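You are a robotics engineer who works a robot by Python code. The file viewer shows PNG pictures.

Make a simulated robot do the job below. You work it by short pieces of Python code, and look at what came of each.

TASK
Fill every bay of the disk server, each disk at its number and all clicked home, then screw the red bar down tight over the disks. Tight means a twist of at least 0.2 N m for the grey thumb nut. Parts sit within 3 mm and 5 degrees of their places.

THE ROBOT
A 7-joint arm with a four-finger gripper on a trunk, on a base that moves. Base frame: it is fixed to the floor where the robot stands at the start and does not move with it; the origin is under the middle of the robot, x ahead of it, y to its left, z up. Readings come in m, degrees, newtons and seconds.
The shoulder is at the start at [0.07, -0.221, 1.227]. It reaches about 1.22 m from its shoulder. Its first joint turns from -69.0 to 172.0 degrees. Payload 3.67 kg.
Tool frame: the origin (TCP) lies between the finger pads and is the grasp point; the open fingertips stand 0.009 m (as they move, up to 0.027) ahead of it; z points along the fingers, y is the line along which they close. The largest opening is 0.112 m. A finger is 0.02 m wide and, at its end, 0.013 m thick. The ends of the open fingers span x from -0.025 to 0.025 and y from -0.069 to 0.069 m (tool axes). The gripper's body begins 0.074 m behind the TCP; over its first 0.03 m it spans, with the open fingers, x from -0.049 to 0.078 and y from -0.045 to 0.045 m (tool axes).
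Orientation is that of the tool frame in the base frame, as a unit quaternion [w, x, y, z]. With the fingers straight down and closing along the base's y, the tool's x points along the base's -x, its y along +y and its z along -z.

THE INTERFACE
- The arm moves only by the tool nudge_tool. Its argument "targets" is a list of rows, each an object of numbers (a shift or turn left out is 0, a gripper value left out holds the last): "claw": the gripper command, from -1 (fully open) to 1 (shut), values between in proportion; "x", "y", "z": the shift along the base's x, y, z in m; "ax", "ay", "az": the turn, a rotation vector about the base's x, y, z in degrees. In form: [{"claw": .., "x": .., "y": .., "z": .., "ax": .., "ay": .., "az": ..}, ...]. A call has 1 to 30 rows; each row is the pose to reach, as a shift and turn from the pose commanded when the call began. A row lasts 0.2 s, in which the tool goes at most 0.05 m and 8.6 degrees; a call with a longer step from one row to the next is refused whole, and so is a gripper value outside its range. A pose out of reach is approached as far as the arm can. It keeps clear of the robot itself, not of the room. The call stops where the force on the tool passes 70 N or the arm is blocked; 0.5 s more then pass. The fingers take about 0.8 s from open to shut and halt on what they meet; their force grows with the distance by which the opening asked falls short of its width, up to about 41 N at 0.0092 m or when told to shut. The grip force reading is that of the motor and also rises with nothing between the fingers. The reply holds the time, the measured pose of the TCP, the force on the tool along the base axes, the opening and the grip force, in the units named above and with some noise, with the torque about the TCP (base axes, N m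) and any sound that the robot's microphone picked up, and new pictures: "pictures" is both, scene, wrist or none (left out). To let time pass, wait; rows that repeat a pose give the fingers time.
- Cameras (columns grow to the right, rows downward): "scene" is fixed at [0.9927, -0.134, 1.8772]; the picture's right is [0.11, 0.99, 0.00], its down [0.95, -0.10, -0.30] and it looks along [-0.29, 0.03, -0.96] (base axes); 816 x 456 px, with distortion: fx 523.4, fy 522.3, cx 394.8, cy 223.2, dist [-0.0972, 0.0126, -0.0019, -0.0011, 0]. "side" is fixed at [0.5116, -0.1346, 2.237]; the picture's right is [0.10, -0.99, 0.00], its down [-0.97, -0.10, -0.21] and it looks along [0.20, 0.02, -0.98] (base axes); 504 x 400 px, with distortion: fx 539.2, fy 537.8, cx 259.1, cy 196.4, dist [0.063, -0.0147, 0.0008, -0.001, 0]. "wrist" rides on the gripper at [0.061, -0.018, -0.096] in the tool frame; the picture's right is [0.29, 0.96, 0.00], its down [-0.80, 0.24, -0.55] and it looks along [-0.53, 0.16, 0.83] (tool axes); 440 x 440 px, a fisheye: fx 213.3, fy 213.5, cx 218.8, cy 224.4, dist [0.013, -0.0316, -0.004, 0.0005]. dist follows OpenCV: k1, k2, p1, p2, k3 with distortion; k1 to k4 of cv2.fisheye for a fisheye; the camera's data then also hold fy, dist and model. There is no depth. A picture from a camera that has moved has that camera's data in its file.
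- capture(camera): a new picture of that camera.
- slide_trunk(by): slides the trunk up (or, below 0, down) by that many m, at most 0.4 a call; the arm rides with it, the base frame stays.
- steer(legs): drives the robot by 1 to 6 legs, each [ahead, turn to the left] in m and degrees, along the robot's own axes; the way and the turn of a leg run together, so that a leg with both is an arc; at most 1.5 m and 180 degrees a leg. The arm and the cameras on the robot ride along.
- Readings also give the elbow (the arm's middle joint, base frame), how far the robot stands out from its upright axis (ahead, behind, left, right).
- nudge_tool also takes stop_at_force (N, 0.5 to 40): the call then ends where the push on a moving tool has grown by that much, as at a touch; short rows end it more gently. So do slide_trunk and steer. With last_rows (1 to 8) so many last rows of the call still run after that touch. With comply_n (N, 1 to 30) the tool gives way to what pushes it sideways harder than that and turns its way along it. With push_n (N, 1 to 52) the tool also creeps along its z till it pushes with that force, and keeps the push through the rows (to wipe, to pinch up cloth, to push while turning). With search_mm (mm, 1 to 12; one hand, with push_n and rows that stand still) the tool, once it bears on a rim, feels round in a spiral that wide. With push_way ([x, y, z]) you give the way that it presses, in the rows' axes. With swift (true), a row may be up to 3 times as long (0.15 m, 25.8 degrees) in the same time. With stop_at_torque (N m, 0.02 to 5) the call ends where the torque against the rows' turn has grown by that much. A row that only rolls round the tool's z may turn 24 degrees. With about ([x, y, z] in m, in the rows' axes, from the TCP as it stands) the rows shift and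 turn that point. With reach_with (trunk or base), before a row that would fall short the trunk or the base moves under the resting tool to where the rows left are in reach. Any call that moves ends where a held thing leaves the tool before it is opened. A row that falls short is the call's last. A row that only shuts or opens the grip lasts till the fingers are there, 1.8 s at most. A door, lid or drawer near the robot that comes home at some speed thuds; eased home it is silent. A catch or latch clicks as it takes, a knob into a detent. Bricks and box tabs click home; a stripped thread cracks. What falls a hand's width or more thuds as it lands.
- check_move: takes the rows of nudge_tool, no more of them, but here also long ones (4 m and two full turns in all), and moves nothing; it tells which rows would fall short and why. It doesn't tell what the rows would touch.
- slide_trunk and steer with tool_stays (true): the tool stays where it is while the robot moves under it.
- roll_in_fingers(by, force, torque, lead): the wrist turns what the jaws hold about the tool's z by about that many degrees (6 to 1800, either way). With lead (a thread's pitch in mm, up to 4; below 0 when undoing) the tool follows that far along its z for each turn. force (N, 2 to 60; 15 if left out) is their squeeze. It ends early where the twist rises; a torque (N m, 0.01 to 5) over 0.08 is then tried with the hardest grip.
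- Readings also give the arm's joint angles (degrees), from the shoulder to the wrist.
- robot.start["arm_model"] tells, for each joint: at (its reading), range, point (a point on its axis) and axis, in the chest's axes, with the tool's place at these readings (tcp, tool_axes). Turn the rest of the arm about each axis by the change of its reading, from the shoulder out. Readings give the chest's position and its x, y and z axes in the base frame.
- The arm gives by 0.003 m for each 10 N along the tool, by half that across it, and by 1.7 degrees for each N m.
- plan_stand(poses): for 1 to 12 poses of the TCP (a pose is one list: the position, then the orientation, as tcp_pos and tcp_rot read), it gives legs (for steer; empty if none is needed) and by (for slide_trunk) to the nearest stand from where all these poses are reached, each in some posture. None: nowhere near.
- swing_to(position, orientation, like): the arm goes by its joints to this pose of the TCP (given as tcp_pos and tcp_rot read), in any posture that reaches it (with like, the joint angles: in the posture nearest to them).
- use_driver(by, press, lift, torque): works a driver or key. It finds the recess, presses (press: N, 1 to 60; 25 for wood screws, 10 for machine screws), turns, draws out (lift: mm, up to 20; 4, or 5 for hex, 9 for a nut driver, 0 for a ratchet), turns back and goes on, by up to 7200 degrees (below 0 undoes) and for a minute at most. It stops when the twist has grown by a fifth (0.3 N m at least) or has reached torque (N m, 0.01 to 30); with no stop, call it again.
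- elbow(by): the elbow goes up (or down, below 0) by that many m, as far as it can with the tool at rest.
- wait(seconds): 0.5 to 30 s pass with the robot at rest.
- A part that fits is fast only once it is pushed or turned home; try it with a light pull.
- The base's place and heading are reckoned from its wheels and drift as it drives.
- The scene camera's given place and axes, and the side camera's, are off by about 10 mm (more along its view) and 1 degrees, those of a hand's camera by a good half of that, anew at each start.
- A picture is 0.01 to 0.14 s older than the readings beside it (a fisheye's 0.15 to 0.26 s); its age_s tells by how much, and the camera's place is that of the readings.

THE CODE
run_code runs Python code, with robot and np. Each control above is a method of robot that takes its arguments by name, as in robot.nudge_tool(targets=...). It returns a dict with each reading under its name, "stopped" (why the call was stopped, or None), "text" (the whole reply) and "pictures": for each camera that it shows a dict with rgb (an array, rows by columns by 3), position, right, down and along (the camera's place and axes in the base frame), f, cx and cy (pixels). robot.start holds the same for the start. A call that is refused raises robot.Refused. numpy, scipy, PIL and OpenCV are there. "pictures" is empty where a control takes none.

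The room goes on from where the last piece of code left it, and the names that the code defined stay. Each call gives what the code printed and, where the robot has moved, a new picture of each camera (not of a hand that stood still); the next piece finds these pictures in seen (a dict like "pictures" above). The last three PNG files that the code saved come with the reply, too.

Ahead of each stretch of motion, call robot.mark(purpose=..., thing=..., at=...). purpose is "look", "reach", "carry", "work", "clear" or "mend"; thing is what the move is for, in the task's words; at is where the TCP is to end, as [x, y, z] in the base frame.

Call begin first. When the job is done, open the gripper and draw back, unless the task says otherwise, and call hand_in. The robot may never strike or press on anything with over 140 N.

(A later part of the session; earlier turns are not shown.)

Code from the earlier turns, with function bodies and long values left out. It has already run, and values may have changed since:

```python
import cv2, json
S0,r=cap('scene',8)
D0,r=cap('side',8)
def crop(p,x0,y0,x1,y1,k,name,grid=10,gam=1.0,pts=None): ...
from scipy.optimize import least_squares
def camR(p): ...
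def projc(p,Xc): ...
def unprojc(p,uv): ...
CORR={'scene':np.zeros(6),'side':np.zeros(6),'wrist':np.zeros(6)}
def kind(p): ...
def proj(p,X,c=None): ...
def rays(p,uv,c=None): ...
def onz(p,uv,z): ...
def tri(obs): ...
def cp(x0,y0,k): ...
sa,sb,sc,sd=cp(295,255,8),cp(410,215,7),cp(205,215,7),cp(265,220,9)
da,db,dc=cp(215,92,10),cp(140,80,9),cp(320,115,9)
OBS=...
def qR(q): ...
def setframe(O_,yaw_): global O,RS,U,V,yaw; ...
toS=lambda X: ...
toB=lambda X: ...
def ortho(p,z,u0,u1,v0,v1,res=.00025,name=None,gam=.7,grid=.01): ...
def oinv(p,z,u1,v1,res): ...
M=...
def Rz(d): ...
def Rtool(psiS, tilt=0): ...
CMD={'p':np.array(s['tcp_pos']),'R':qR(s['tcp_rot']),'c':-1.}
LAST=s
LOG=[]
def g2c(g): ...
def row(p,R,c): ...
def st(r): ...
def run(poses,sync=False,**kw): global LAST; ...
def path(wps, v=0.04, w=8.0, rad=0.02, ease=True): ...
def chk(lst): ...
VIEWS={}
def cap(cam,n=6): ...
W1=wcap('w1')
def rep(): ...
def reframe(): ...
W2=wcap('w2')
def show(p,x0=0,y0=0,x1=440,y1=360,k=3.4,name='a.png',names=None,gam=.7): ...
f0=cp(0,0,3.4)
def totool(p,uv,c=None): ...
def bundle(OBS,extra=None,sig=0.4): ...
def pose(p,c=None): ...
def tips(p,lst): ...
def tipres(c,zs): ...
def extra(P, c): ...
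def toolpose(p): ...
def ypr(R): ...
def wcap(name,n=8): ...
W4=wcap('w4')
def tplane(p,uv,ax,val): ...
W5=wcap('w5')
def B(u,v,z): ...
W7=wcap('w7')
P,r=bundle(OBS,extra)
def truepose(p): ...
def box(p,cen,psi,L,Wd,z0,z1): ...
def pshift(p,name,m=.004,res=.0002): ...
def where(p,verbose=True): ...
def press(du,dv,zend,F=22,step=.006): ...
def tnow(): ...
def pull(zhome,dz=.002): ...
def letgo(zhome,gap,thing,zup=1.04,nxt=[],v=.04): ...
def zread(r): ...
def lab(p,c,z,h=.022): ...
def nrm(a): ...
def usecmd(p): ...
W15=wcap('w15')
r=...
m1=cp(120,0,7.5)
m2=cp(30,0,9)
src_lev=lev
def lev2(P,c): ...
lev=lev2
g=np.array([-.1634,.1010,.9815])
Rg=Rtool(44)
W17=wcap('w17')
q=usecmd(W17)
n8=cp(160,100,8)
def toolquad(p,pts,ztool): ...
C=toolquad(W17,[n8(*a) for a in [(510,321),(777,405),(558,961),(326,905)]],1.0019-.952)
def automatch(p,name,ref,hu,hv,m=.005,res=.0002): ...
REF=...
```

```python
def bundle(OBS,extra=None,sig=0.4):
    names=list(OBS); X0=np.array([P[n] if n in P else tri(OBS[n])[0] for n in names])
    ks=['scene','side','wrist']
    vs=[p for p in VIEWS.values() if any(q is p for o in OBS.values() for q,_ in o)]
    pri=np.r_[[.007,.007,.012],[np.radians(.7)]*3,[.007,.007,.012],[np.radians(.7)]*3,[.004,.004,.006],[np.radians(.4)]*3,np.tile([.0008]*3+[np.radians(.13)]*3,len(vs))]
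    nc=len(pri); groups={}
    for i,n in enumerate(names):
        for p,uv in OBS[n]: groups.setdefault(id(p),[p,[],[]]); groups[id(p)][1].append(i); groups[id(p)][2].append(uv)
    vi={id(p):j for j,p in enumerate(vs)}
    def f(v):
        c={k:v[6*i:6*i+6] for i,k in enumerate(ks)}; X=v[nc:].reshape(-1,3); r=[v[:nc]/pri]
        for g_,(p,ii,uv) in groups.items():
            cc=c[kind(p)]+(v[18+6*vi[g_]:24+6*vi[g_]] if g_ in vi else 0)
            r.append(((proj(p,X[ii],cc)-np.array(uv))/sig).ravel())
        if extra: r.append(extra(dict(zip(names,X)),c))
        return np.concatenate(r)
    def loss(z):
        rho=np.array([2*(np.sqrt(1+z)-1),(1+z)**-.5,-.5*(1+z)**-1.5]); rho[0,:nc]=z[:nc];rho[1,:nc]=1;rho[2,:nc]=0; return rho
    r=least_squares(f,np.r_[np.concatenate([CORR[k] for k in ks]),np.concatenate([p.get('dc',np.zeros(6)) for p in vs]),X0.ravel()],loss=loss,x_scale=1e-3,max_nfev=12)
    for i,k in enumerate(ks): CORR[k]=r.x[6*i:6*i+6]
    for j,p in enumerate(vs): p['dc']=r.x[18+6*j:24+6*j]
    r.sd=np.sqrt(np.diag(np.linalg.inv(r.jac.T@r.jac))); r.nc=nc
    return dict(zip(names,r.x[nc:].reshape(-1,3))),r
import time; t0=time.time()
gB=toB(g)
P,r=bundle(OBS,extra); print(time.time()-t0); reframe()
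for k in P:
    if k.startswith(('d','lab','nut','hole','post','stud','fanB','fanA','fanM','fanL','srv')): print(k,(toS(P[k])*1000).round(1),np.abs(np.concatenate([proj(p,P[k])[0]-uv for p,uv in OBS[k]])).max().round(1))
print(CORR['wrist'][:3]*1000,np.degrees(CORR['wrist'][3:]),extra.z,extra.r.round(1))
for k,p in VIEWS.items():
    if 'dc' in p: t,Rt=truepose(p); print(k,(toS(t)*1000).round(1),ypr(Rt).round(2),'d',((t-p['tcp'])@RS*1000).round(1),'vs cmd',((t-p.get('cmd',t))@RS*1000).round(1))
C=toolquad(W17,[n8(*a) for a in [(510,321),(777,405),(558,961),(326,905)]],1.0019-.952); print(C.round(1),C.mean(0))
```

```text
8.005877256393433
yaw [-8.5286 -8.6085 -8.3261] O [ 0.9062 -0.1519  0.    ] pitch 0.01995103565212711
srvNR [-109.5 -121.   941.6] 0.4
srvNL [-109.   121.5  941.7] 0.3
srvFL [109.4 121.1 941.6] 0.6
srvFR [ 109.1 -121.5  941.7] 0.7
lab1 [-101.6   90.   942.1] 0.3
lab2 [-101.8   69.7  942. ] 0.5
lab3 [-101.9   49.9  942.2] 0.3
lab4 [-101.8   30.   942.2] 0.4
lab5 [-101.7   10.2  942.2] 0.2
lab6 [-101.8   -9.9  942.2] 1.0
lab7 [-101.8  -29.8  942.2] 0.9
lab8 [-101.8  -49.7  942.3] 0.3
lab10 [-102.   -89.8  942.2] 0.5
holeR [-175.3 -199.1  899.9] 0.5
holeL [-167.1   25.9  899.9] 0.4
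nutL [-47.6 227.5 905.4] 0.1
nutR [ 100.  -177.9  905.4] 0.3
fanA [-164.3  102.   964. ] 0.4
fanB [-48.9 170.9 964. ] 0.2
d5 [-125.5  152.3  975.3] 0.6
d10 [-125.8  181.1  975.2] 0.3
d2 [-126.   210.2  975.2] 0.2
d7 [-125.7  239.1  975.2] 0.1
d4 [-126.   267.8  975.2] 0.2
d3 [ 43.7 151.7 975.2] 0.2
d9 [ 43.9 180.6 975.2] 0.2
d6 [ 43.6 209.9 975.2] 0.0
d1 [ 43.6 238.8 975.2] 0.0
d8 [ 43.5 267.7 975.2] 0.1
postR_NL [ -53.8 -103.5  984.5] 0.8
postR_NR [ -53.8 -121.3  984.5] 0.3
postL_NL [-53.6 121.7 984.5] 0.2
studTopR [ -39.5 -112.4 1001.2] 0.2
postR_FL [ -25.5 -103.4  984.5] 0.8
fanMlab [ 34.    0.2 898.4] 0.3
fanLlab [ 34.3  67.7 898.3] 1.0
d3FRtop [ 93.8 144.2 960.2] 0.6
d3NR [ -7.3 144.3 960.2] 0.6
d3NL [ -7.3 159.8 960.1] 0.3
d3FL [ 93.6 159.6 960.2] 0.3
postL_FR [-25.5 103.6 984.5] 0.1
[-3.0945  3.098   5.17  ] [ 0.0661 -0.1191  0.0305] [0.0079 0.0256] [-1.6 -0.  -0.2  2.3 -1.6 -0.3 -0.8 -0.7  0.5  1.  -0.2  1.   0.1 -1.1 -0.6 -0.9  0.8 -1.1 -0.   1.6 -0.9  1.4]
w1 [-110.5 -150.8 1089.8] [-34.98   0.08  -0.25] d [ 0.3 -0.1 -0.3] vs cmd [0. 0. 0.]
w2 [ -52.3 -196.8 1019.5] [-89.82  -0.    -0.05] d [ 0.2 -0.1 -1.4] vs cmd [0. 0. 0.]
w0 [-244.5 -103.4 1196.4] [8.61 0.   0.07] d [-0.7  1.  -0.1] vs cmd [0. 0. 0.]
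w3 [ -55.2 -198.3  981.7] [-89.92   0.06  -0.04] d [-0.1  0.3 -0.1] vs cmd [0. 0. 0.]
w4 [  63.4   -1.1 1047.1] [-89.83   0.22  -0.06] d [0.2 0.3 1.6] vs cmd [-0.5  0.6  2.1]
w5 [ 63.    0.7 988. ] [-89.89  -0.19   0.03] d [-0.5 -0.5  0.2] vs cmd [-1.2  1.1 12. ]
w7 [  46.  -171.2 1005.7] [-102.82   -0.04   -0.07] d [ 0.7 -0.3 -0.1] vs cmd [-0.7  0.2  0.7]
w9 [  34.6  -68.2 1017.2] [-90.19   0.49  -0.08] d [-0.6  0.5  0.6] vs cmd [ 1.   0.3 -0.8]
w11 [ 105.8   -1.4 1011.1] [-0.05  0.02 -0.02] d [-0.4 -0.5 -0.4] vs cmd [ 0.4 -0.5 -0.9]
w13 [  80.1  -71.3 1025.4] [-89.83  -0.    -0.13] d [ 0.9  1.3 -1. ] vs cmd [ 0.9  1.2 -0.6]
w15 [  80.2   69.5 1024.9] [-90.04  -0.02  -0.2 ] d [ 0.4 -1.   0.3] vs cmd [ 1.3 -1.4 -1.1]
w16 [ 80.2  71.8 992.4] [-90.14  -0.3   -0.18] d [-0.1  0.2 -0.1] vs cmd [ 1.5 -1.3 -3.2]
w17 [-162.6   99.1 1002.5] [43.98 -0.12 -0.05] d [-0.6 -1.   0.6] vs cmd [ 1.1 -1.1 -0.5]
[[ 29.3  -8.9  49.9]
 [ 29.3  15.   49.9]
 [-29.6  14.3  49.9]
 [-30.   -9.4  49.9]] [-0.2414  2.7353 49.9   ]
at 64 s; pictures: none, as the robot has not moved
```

```python
CMD['p']=CMD['p']+RS@np.array([.0009,0,-.0006])
R=Rtool(-90); R0s=Rtool(0); Rg=CMD['R']
gb=CMD['p']+Rg@np.array([-.0002,.0026,0]); gb[2]=.9815; g=toS(gb)
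run(path([(gb,Rg,g2c(.026))],v=.015)+[(gb,Rg,1)])
robot.mark(purpose='carry',thing='fan',at=B(.034,0,.986).tolist())
run(path([(B(g[0],g[1],1.012),Rg,1),(B(g[0]+.006,g[1]-.012,1.064),Rtool(22),1),(B(.034,0.0003,1.064),R,1),(B(.034,0.0003,1.018),R,1)],v=.035,w=8.4,rad=.012))
W18=wcap('w18'); q=usecmd(W18); print(where(q))
t=toS(CMD['p'])
crop(q,160,70,320,240,7,'a.png',gam=.5,pts=np.vstack([box(q,t,0,.0588,.024,t[2]-.0295,t[2]-.087),box(q,(.034,0),0,.0645,.030,.927,.927)]))
```

```text
t=65.3 S [-164.8  101.7  980.2] ypr [44.02 -0.05  0.15] F [-0.9  0.2 -0.6] M [-0.01 -0.01 -0.04] gap 0.0124 gf 40.6 stop None
   | joints allow a turn about the tool's z of: [80.0, -200.0]
t=69.7 S [  35.7    0.1 1019.2] ypr [-89.95   0.    -0.  ] F [-0.3  0.2 -0.3] M [-0.01 -0.04 -0.02] gap 0.012 gf 40.7 stop None
   | joints allow a turn about the tool's z of: [90.0, -300.0]
w18 tool at [  34.     0.3 1018. ] [-89.85   0.03   0.04] cmd [  34.     0.3 1018. ] [-90.   0.  -0.]
   lab14 [-2.2 -0.6] 0.96
   lab57 [-1.6 -1.4] 0.92
   lab810 [-1.4 -2.8] 0.84
   fanL [0.4 0. ] 0.98
[-0.0015 -0.001 ]
at 70 s; pictures: scene, wrist, side, a.png
```

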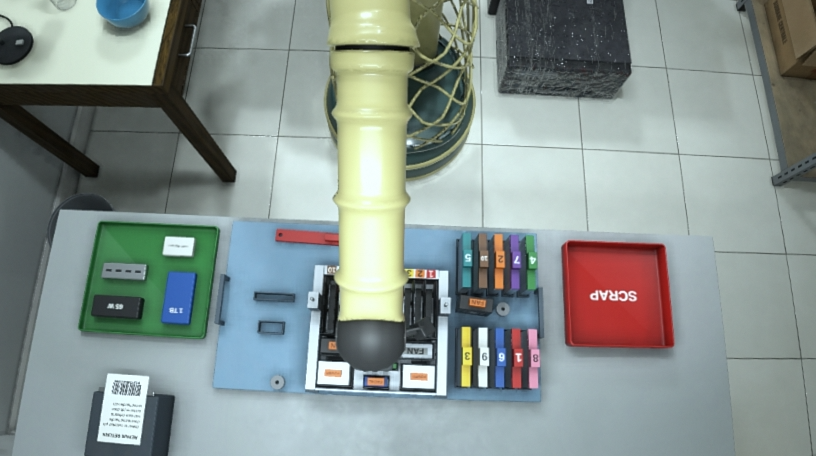

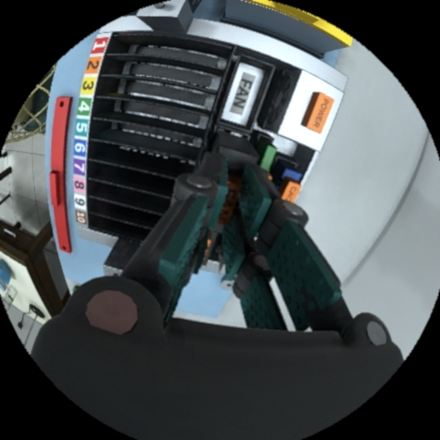

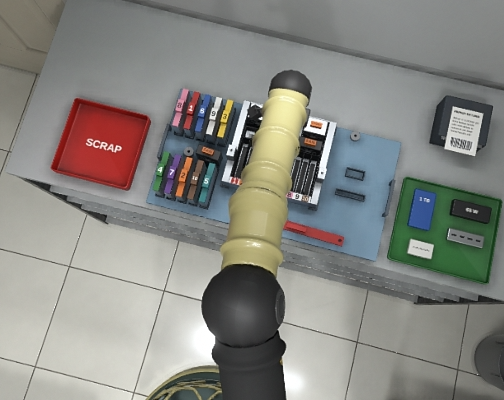

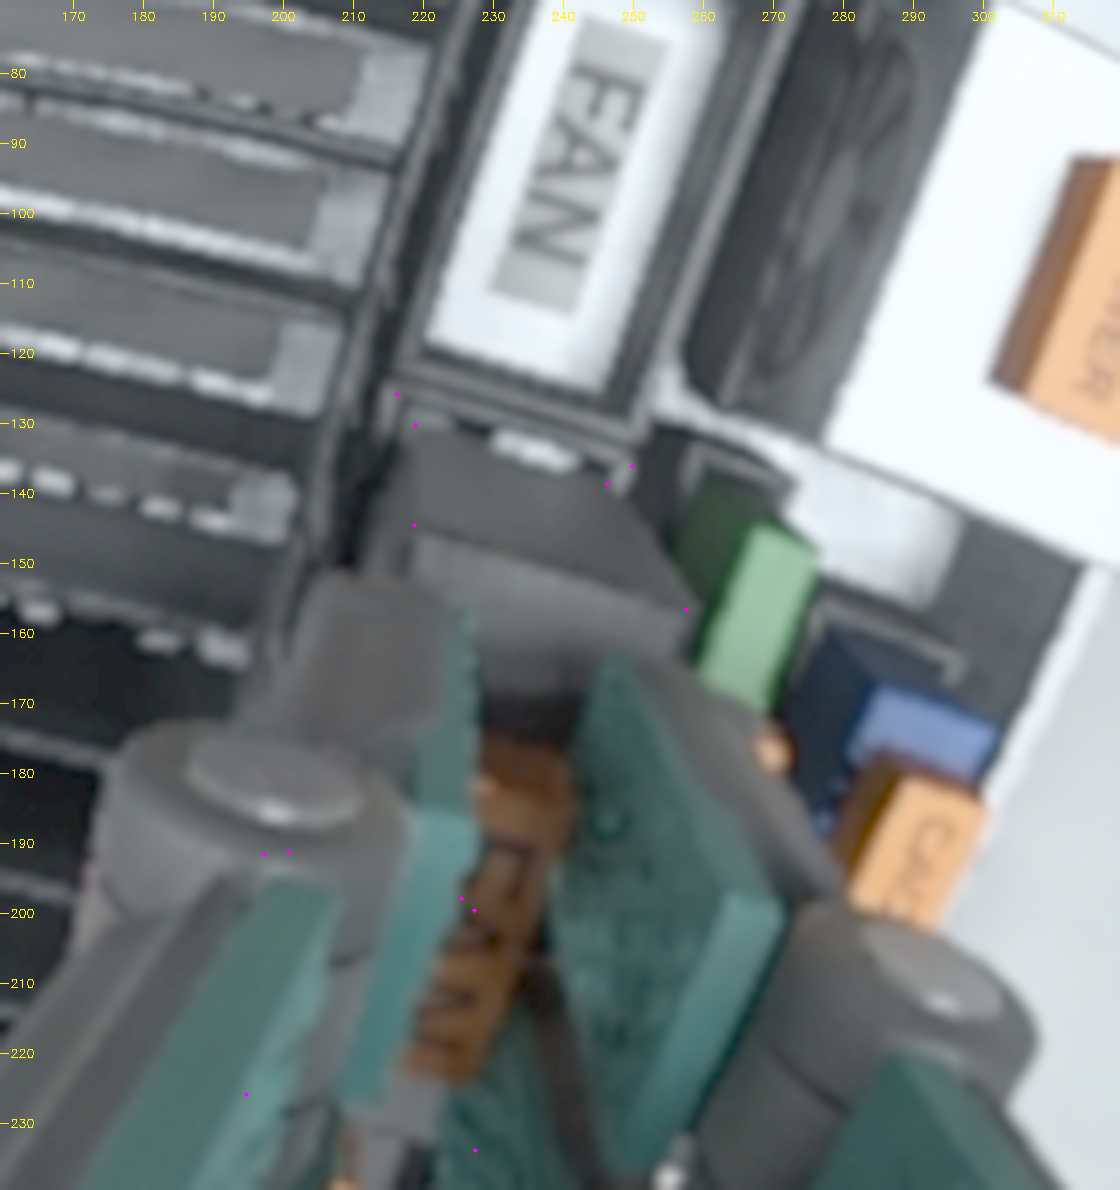

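```python
robot.mark(purpose='work',thing='fan',at=B(.034,.0005,.986).tolist())
r=press(.0003,.0004,.976)
assert 'snap' in r['text']
zh=zread(r); r=pull(zh,.003)
assert r['force'][2]<-3.5
letgo(zh,.020,'fan',1.012)
g=np.array([-.0484,.1709,.983]); Rg=Rtool(-95)
robot.mark(purpose='reach',thing='fan',at=toB(g).tolist())
run(path([(B(.03,.008,1.042),R,g2c(.020)),(B(g[0],g[1],1.042),Rg,g2c(.020)),(B(g[0],g[1],1.006),Rg,g2c(.020))],v=.04,w=8.3,rad=.012))
W19=wcap('w19'); q=usecmd(W19)
crop(W19,160,100,300,250,8,'a.png',gam=.7,pts=np.vstack([box(q,(-.0489,.1709),-5,.028,.013,.9642,.9642),box(q,(-.0489,.1709),-5,.0588,.024,.952,.952)]))
show(q,name='b.png',names=['d%d'%i for i in range(1,11)]+['fanB','nutL','d3NR','d3NL'])
```

```text
t=72.0 S [ 35.6  -0.  985.7] ypr [-89.79  -0.1   -0.24] F [-2.9 -3.   1. ] M [0.04 0.05 0.04] gap 0.012 gf 40.9 stop stopped in row 8: the force on the tool changed by as much as was asked; the commanded pose now lies on the row's line, as far along as the tool got
   | joints allow a turn about the tool's z of: [90.0, -300.0]
   | heard: snap
   | stopped in row 8: the force on the tool changed by as much as was asked; the commanded pose now lies on the row's line, as far along as the tool got
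t=72.6 S [ 35.8  -0.  985.8] ypr [-89.79   0.06  -0.25] F [-1.8 -1.1 -4.9] M [ 0.02  0.03 -0.03] gap 0.012 gf 40.6 stop None
   | joints allow a turn about the tool's z of: [90.0, -300.0]
after pull [ 35.2  -0.5 987.5]
t=73.8 S [  34.7    0.3 1012.3] ypr [-89.79   0.06  -0.25] F [-0.2 -0.1  0.5] M [ 0.01  0.   -0.03] gap 0.0205 gf 0.1 stop None
   | joints allow a turn about the tool's z of: [90.0, -300.0]
t=75.9 S [ -48.3  171.8 1006.7] ypr [-94.75   0.31  -0.33] F [-0.3  0.6 -0.1] M [-0.02 -0.03  0.02] gap 0.0205 gf 0.1 stop None
   | joints allow a turn about the tool's z of: [30.0, -330.0]
w19 tool at [ -50.4  171.9 1006.4] [-94.73   0.33  -0.33] cmd [ -48.4  170.9 1006. ] [-95.   0.  -0.]
at 76 s; pictures: scene, wrist, side, a.png, b.png
```

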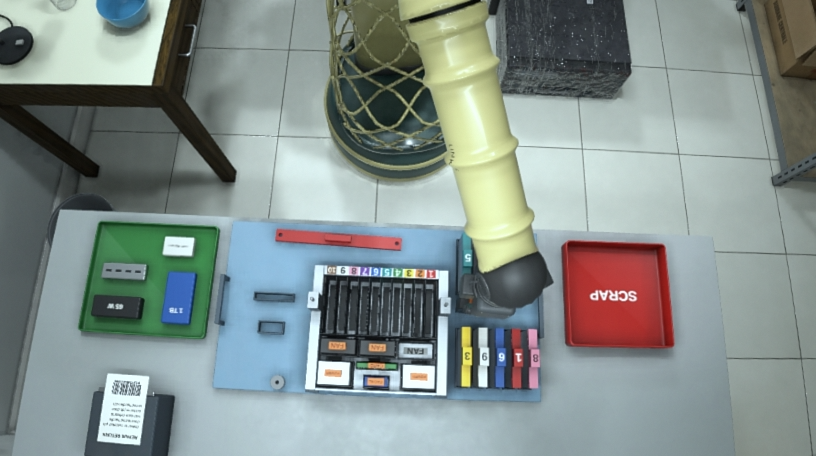

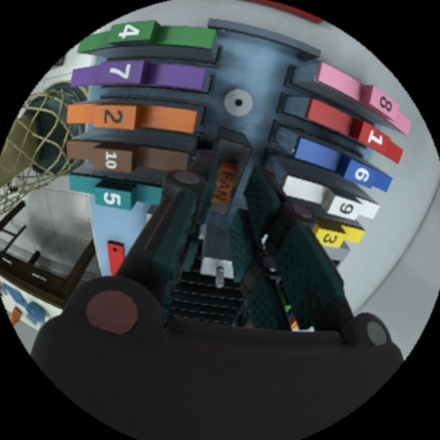

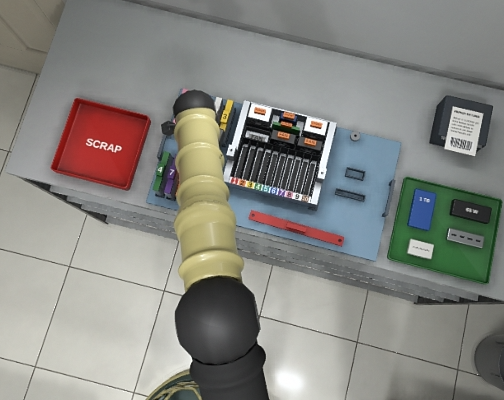

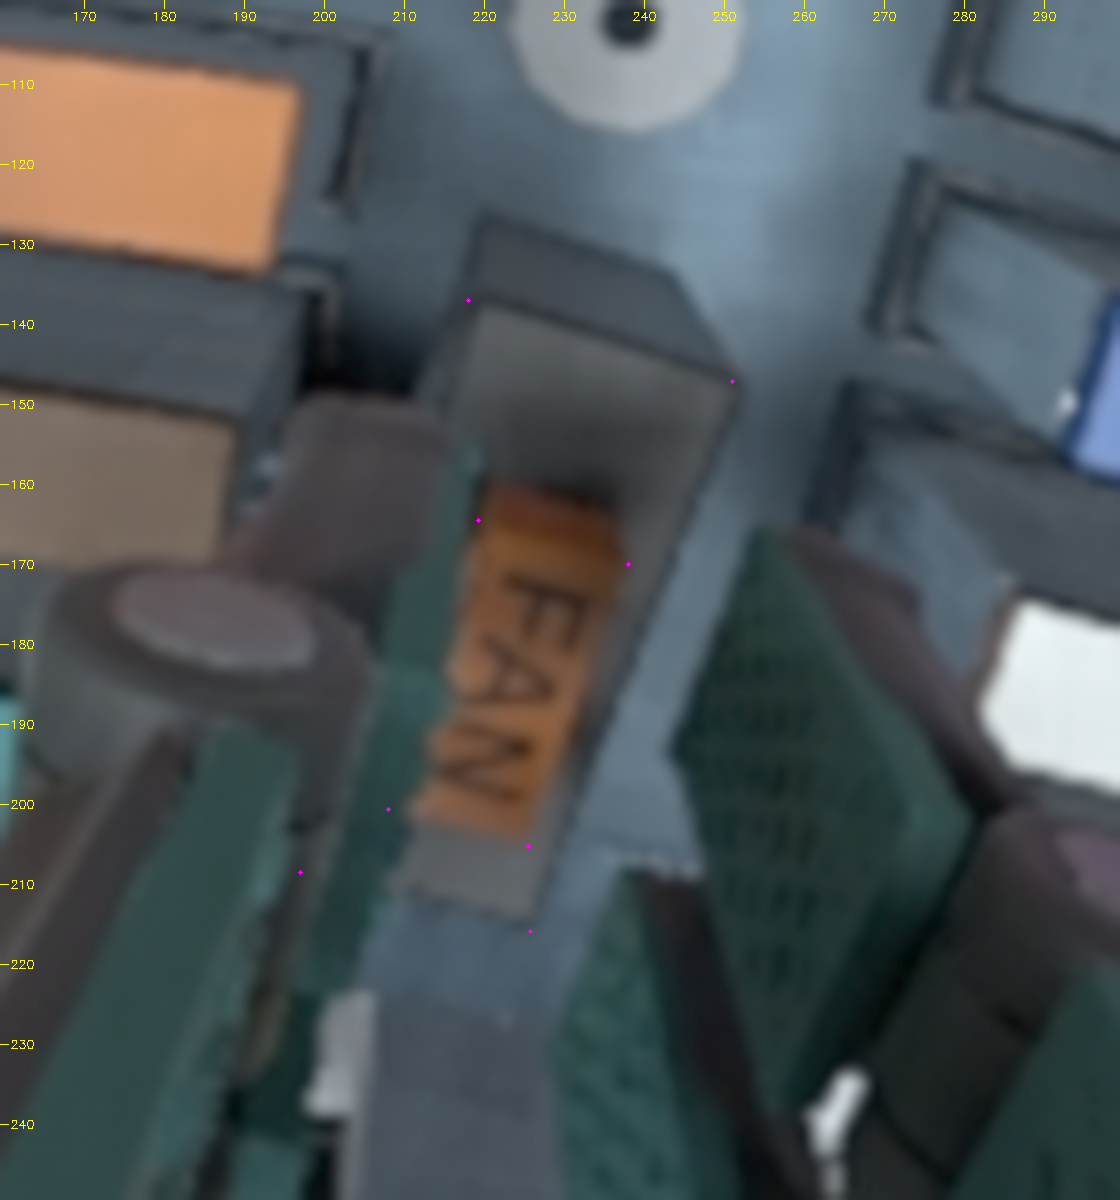

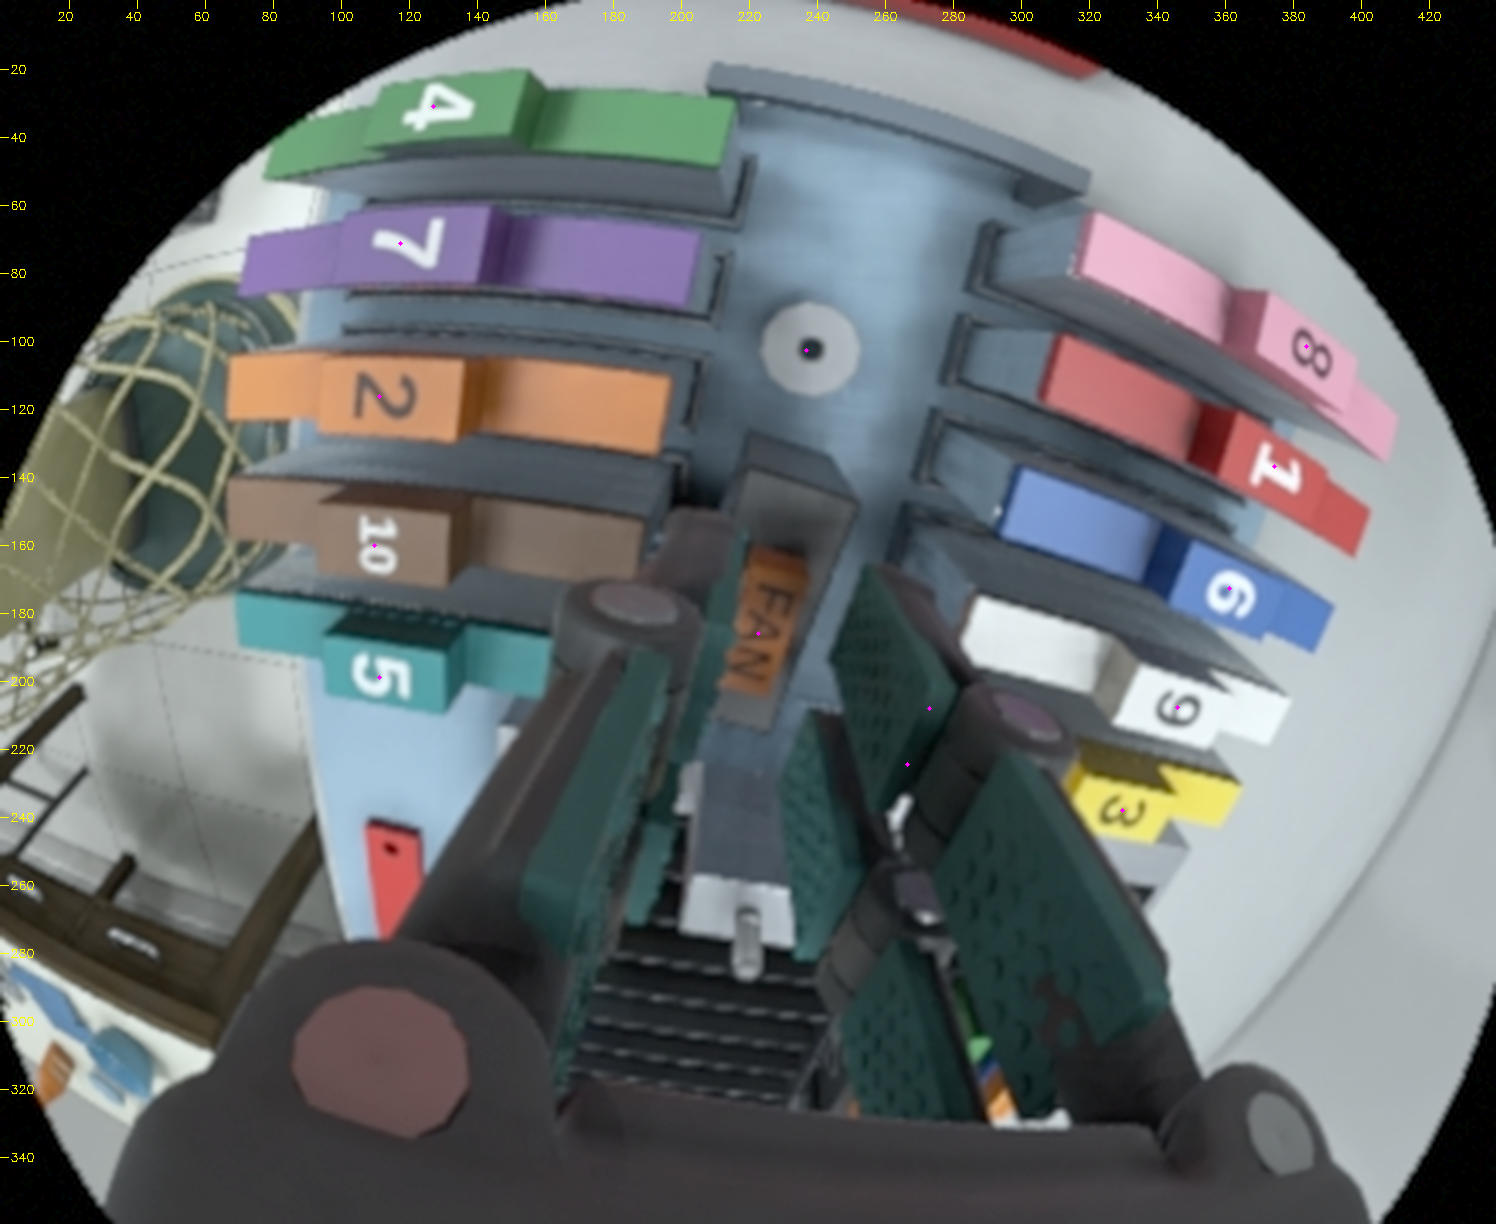

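```python
def run(poses,**kw):
    global LAST
    assert len(poses)<=30,len(poses)
    p0=CMD['p'].copy(); R0_=CMD['R']
    r=robot.nudge_tool(targets=[row(*q) for q in poses],**kw)
    LAST=r; LOG.append(r)
    if r['stopped']:
        import re
        m=re.search(r'row (\d+)',r['stopped']); k=int(m.group(1))-1 if m else len(poses)-1; k=min(k,len(poses)-1)
        pts=[p0]+[q[0] for q in poses]; x=np.array(r['tcp_pos'])
        a,b=pts[k],pts[k+1]; d=b-a
        p=a+d*((x-a)@d/(d@d)) if d@d>1e-12 else b
        CMD.update(p=p,R=poses[k][1],c=poses[k][2])
    else: CMD.update(p=poses[-1][0].copy(),R=poses[-1][1],c=poses[-1][2])
    st(r); return r
CMD['p']=CMD['p']+RS@np.array([-.0008,.0005,0])
C=toolquad(W19,[n8(*a) for a in [(482,303),(742,385),(530,921)]],1.0063-.952); print(C.round(1))
g=np.array([-.0482,.1712,.983]); Rg=Rtool(-95.5)
r=run([(B(g[0],g[1],z),Rg,g2c(.020)) for z in (.998,.990,.983)],stop_at_force=5)
assert not r['stopped']
run([(toB(g),Rg,1)])
robot.mark(purpose='carry',thing='fan',at=B(.034,.0677,.987).tolist())
run(path([(B(g[0],g[1],1.03),Rg,1),(B(g[0],g[1],1.10),Rg,1),(B(.034,.0677,1.10),R,1),(B(.034,.0677,1.02),R,1)],v=.035,rad=.025))
W20=wcap('w20'); q=usecmd(W20); print(where(q))
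t=toS(CMD['p'])
crop(q,160,70,320,240,7,'a.png',gam=.5,pts=np.vstack([box(q,t,0,.0588,.024,t[2]-.031,t[2]-.0885),box(q,(.034,.0677),0,.0645,.030,.927,.927)]))
```

```text
[[ 29.4 -11.3  54.3]
 [ 29.2  12.4  54.3]
 [-28.5  11.1  54.3]]
t=77.4 S [-48.4 170.9 983.8] ypr [-95.48  -0.01  -0.32] F [ 0.2 -0.6 -0.8] M [-0.    0.03  0.02] gap 0.0205 gf 0.0 stop None
   | joints allow a turn about the tool's z of: [50.0, -330.0]
t=77.9 S [-48.1 170.9 983.5] ypr [-95.48  -0.01  -0.32] F [ 0.2 -0.5 -0.8] M [ 0.06 -0.04  0.01] gap 0.0118 gf 40.5 stop None
   | mean force: [0.02, -0.37, 0.05]
   | joints allow a turn about the tool's z of: [50.0, -330.0]
t=80.8 S [  35.7   68.  1018.7] ypr [-89.86   0.24  -0.1 ] F [ 0.6  0.7 -1.2] M [-0.01 -0.03  0.02] gap 0.0118 gf 40.6 stop None
   | joints allow a turn about the tool's z of: [80.0, -310.0]
w20 tool at [  34.    67.7 1020.5] [-89.8    0.2   -0.01] cmd [  34.    67.7 1020. ] [-90.   0.  -0.]
   lab14 [-0.8 -0.2] 0.96
   lab57 [-0.6 -0.4] 0.87
[-0.0007 -0.0003]
at 81 s; pictures: scene, wrist, side, a.png
```

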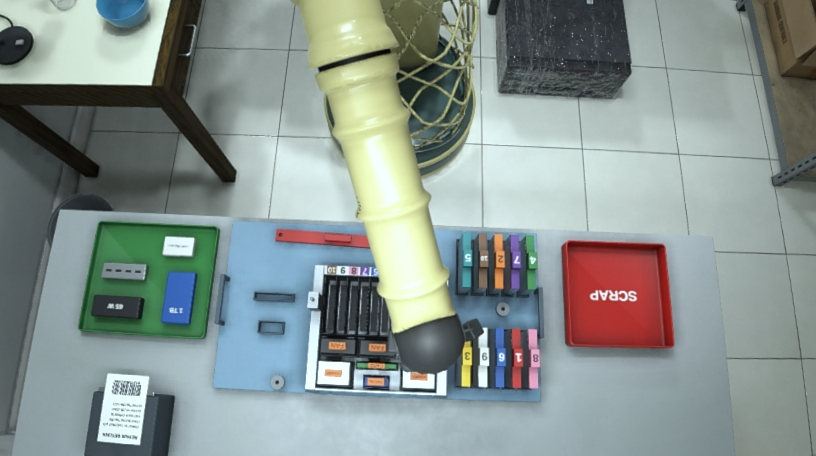

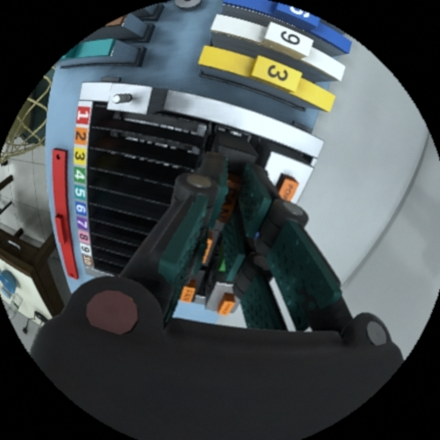

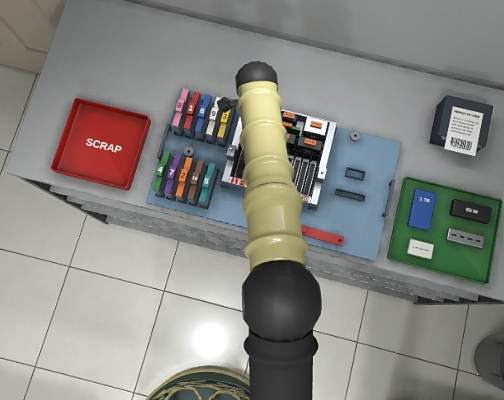

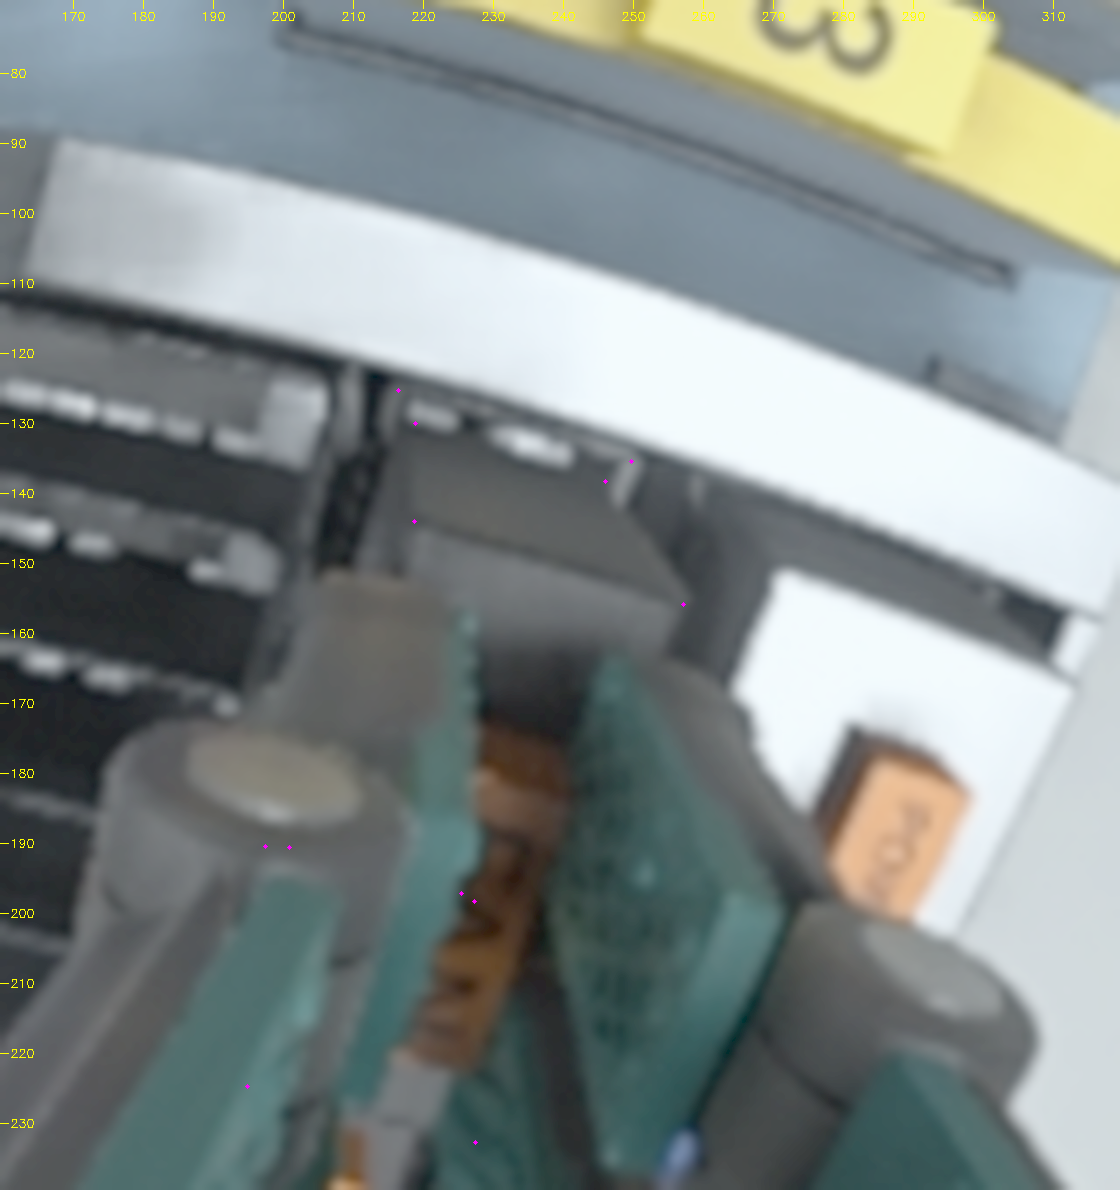

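```python
robot.mark(purpose='work',thing='fan',at=B(.034,.0677,.987).tolist())
r=press(.0003,0,.978,F=24)
assert 'snap' in r['text']
zh=zread(r); r=pull(zh,.003); ZH=zh
for k,uv in {'d4':f0(438,106),'d7':f0(407,243),'d2':f0(386,396),'d10':f0(378,545),'d5':f0(382,677),'d8':f0(1311,350),'d1':f0(1277,469),'d6':f0(1231,593),'d9':f0(1178,708),'d3':f0(1122,811),'nutL':n8(631,19),'holeL':f0(391,849),'postL_FR':f0(795,948)}.items(): OBS[k].append((W19,uv))
for n,(ref,hu,hv) in REF.items():
    for p in (W18,W20):
        uv,sc_,d=automatch(p,n,ref,hu,hv)
        if sc_>.9 and np.abs(d).max()<.004: OBS[n].append((p,uv)); print(n,round(sc_,2),(d*1000).round(1))
crop(W20,70,0,350,130,5.5,'a.png',gam=.8)
crop(W19,190,240,250,300,14,'b.png',gam=.8)
ortho(W4,.9415,-.115,.03,-.11,.11,.00016,'c.png',gam=.45);
```

```text
t=82.7 S [ 34.9  68.4 988.8] ypr [-89.86  -0.43  -0.37] F [-0.3 -0.  18.8] M [-0.11 -0.13  0.03] gap 0.0118 gf 40.4 stop None
   | joints allow a turn about the tool's z of: [80.0, -310.0]
   | heard: snap
t=83.6 S [ 35.3  68.4 988.9] ypr [-89.79  -0.02  -0.32] F [ 0.8 -0.1 -6.1] M [-0.03 -0.18 -0.03] gap 0.0118 gf 41.0 stop None
   | joints allow a turn about the tool's z of: [80.0, -310.0]
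after pull [ 33.5  66.9 989.8]
lab4 0.95 [-0.2 -0.8  0. ]
lab5 0.91 [ 0.  -0.6  0. ]
lab6 0.95 [1.6 1.2 0. ]
lab7 0.97 [1.4 1.6 0. ]
lab2 0.99 [1.8 0.  0. ]
lab2 0.99 [ 0.  -0.6  0. ]
lab1 0.99 [ 1.8 -0.2  0. ]
lab1 0.98 [-0.4 -0.6  0. ]
lab8 0.96 [1.8 2.  0. ]
fanLlab 0.98 [-0.6  0.2  0. ]
at 84 s; pictures: scene, wrist, side, a.png, b.png, c.png
```

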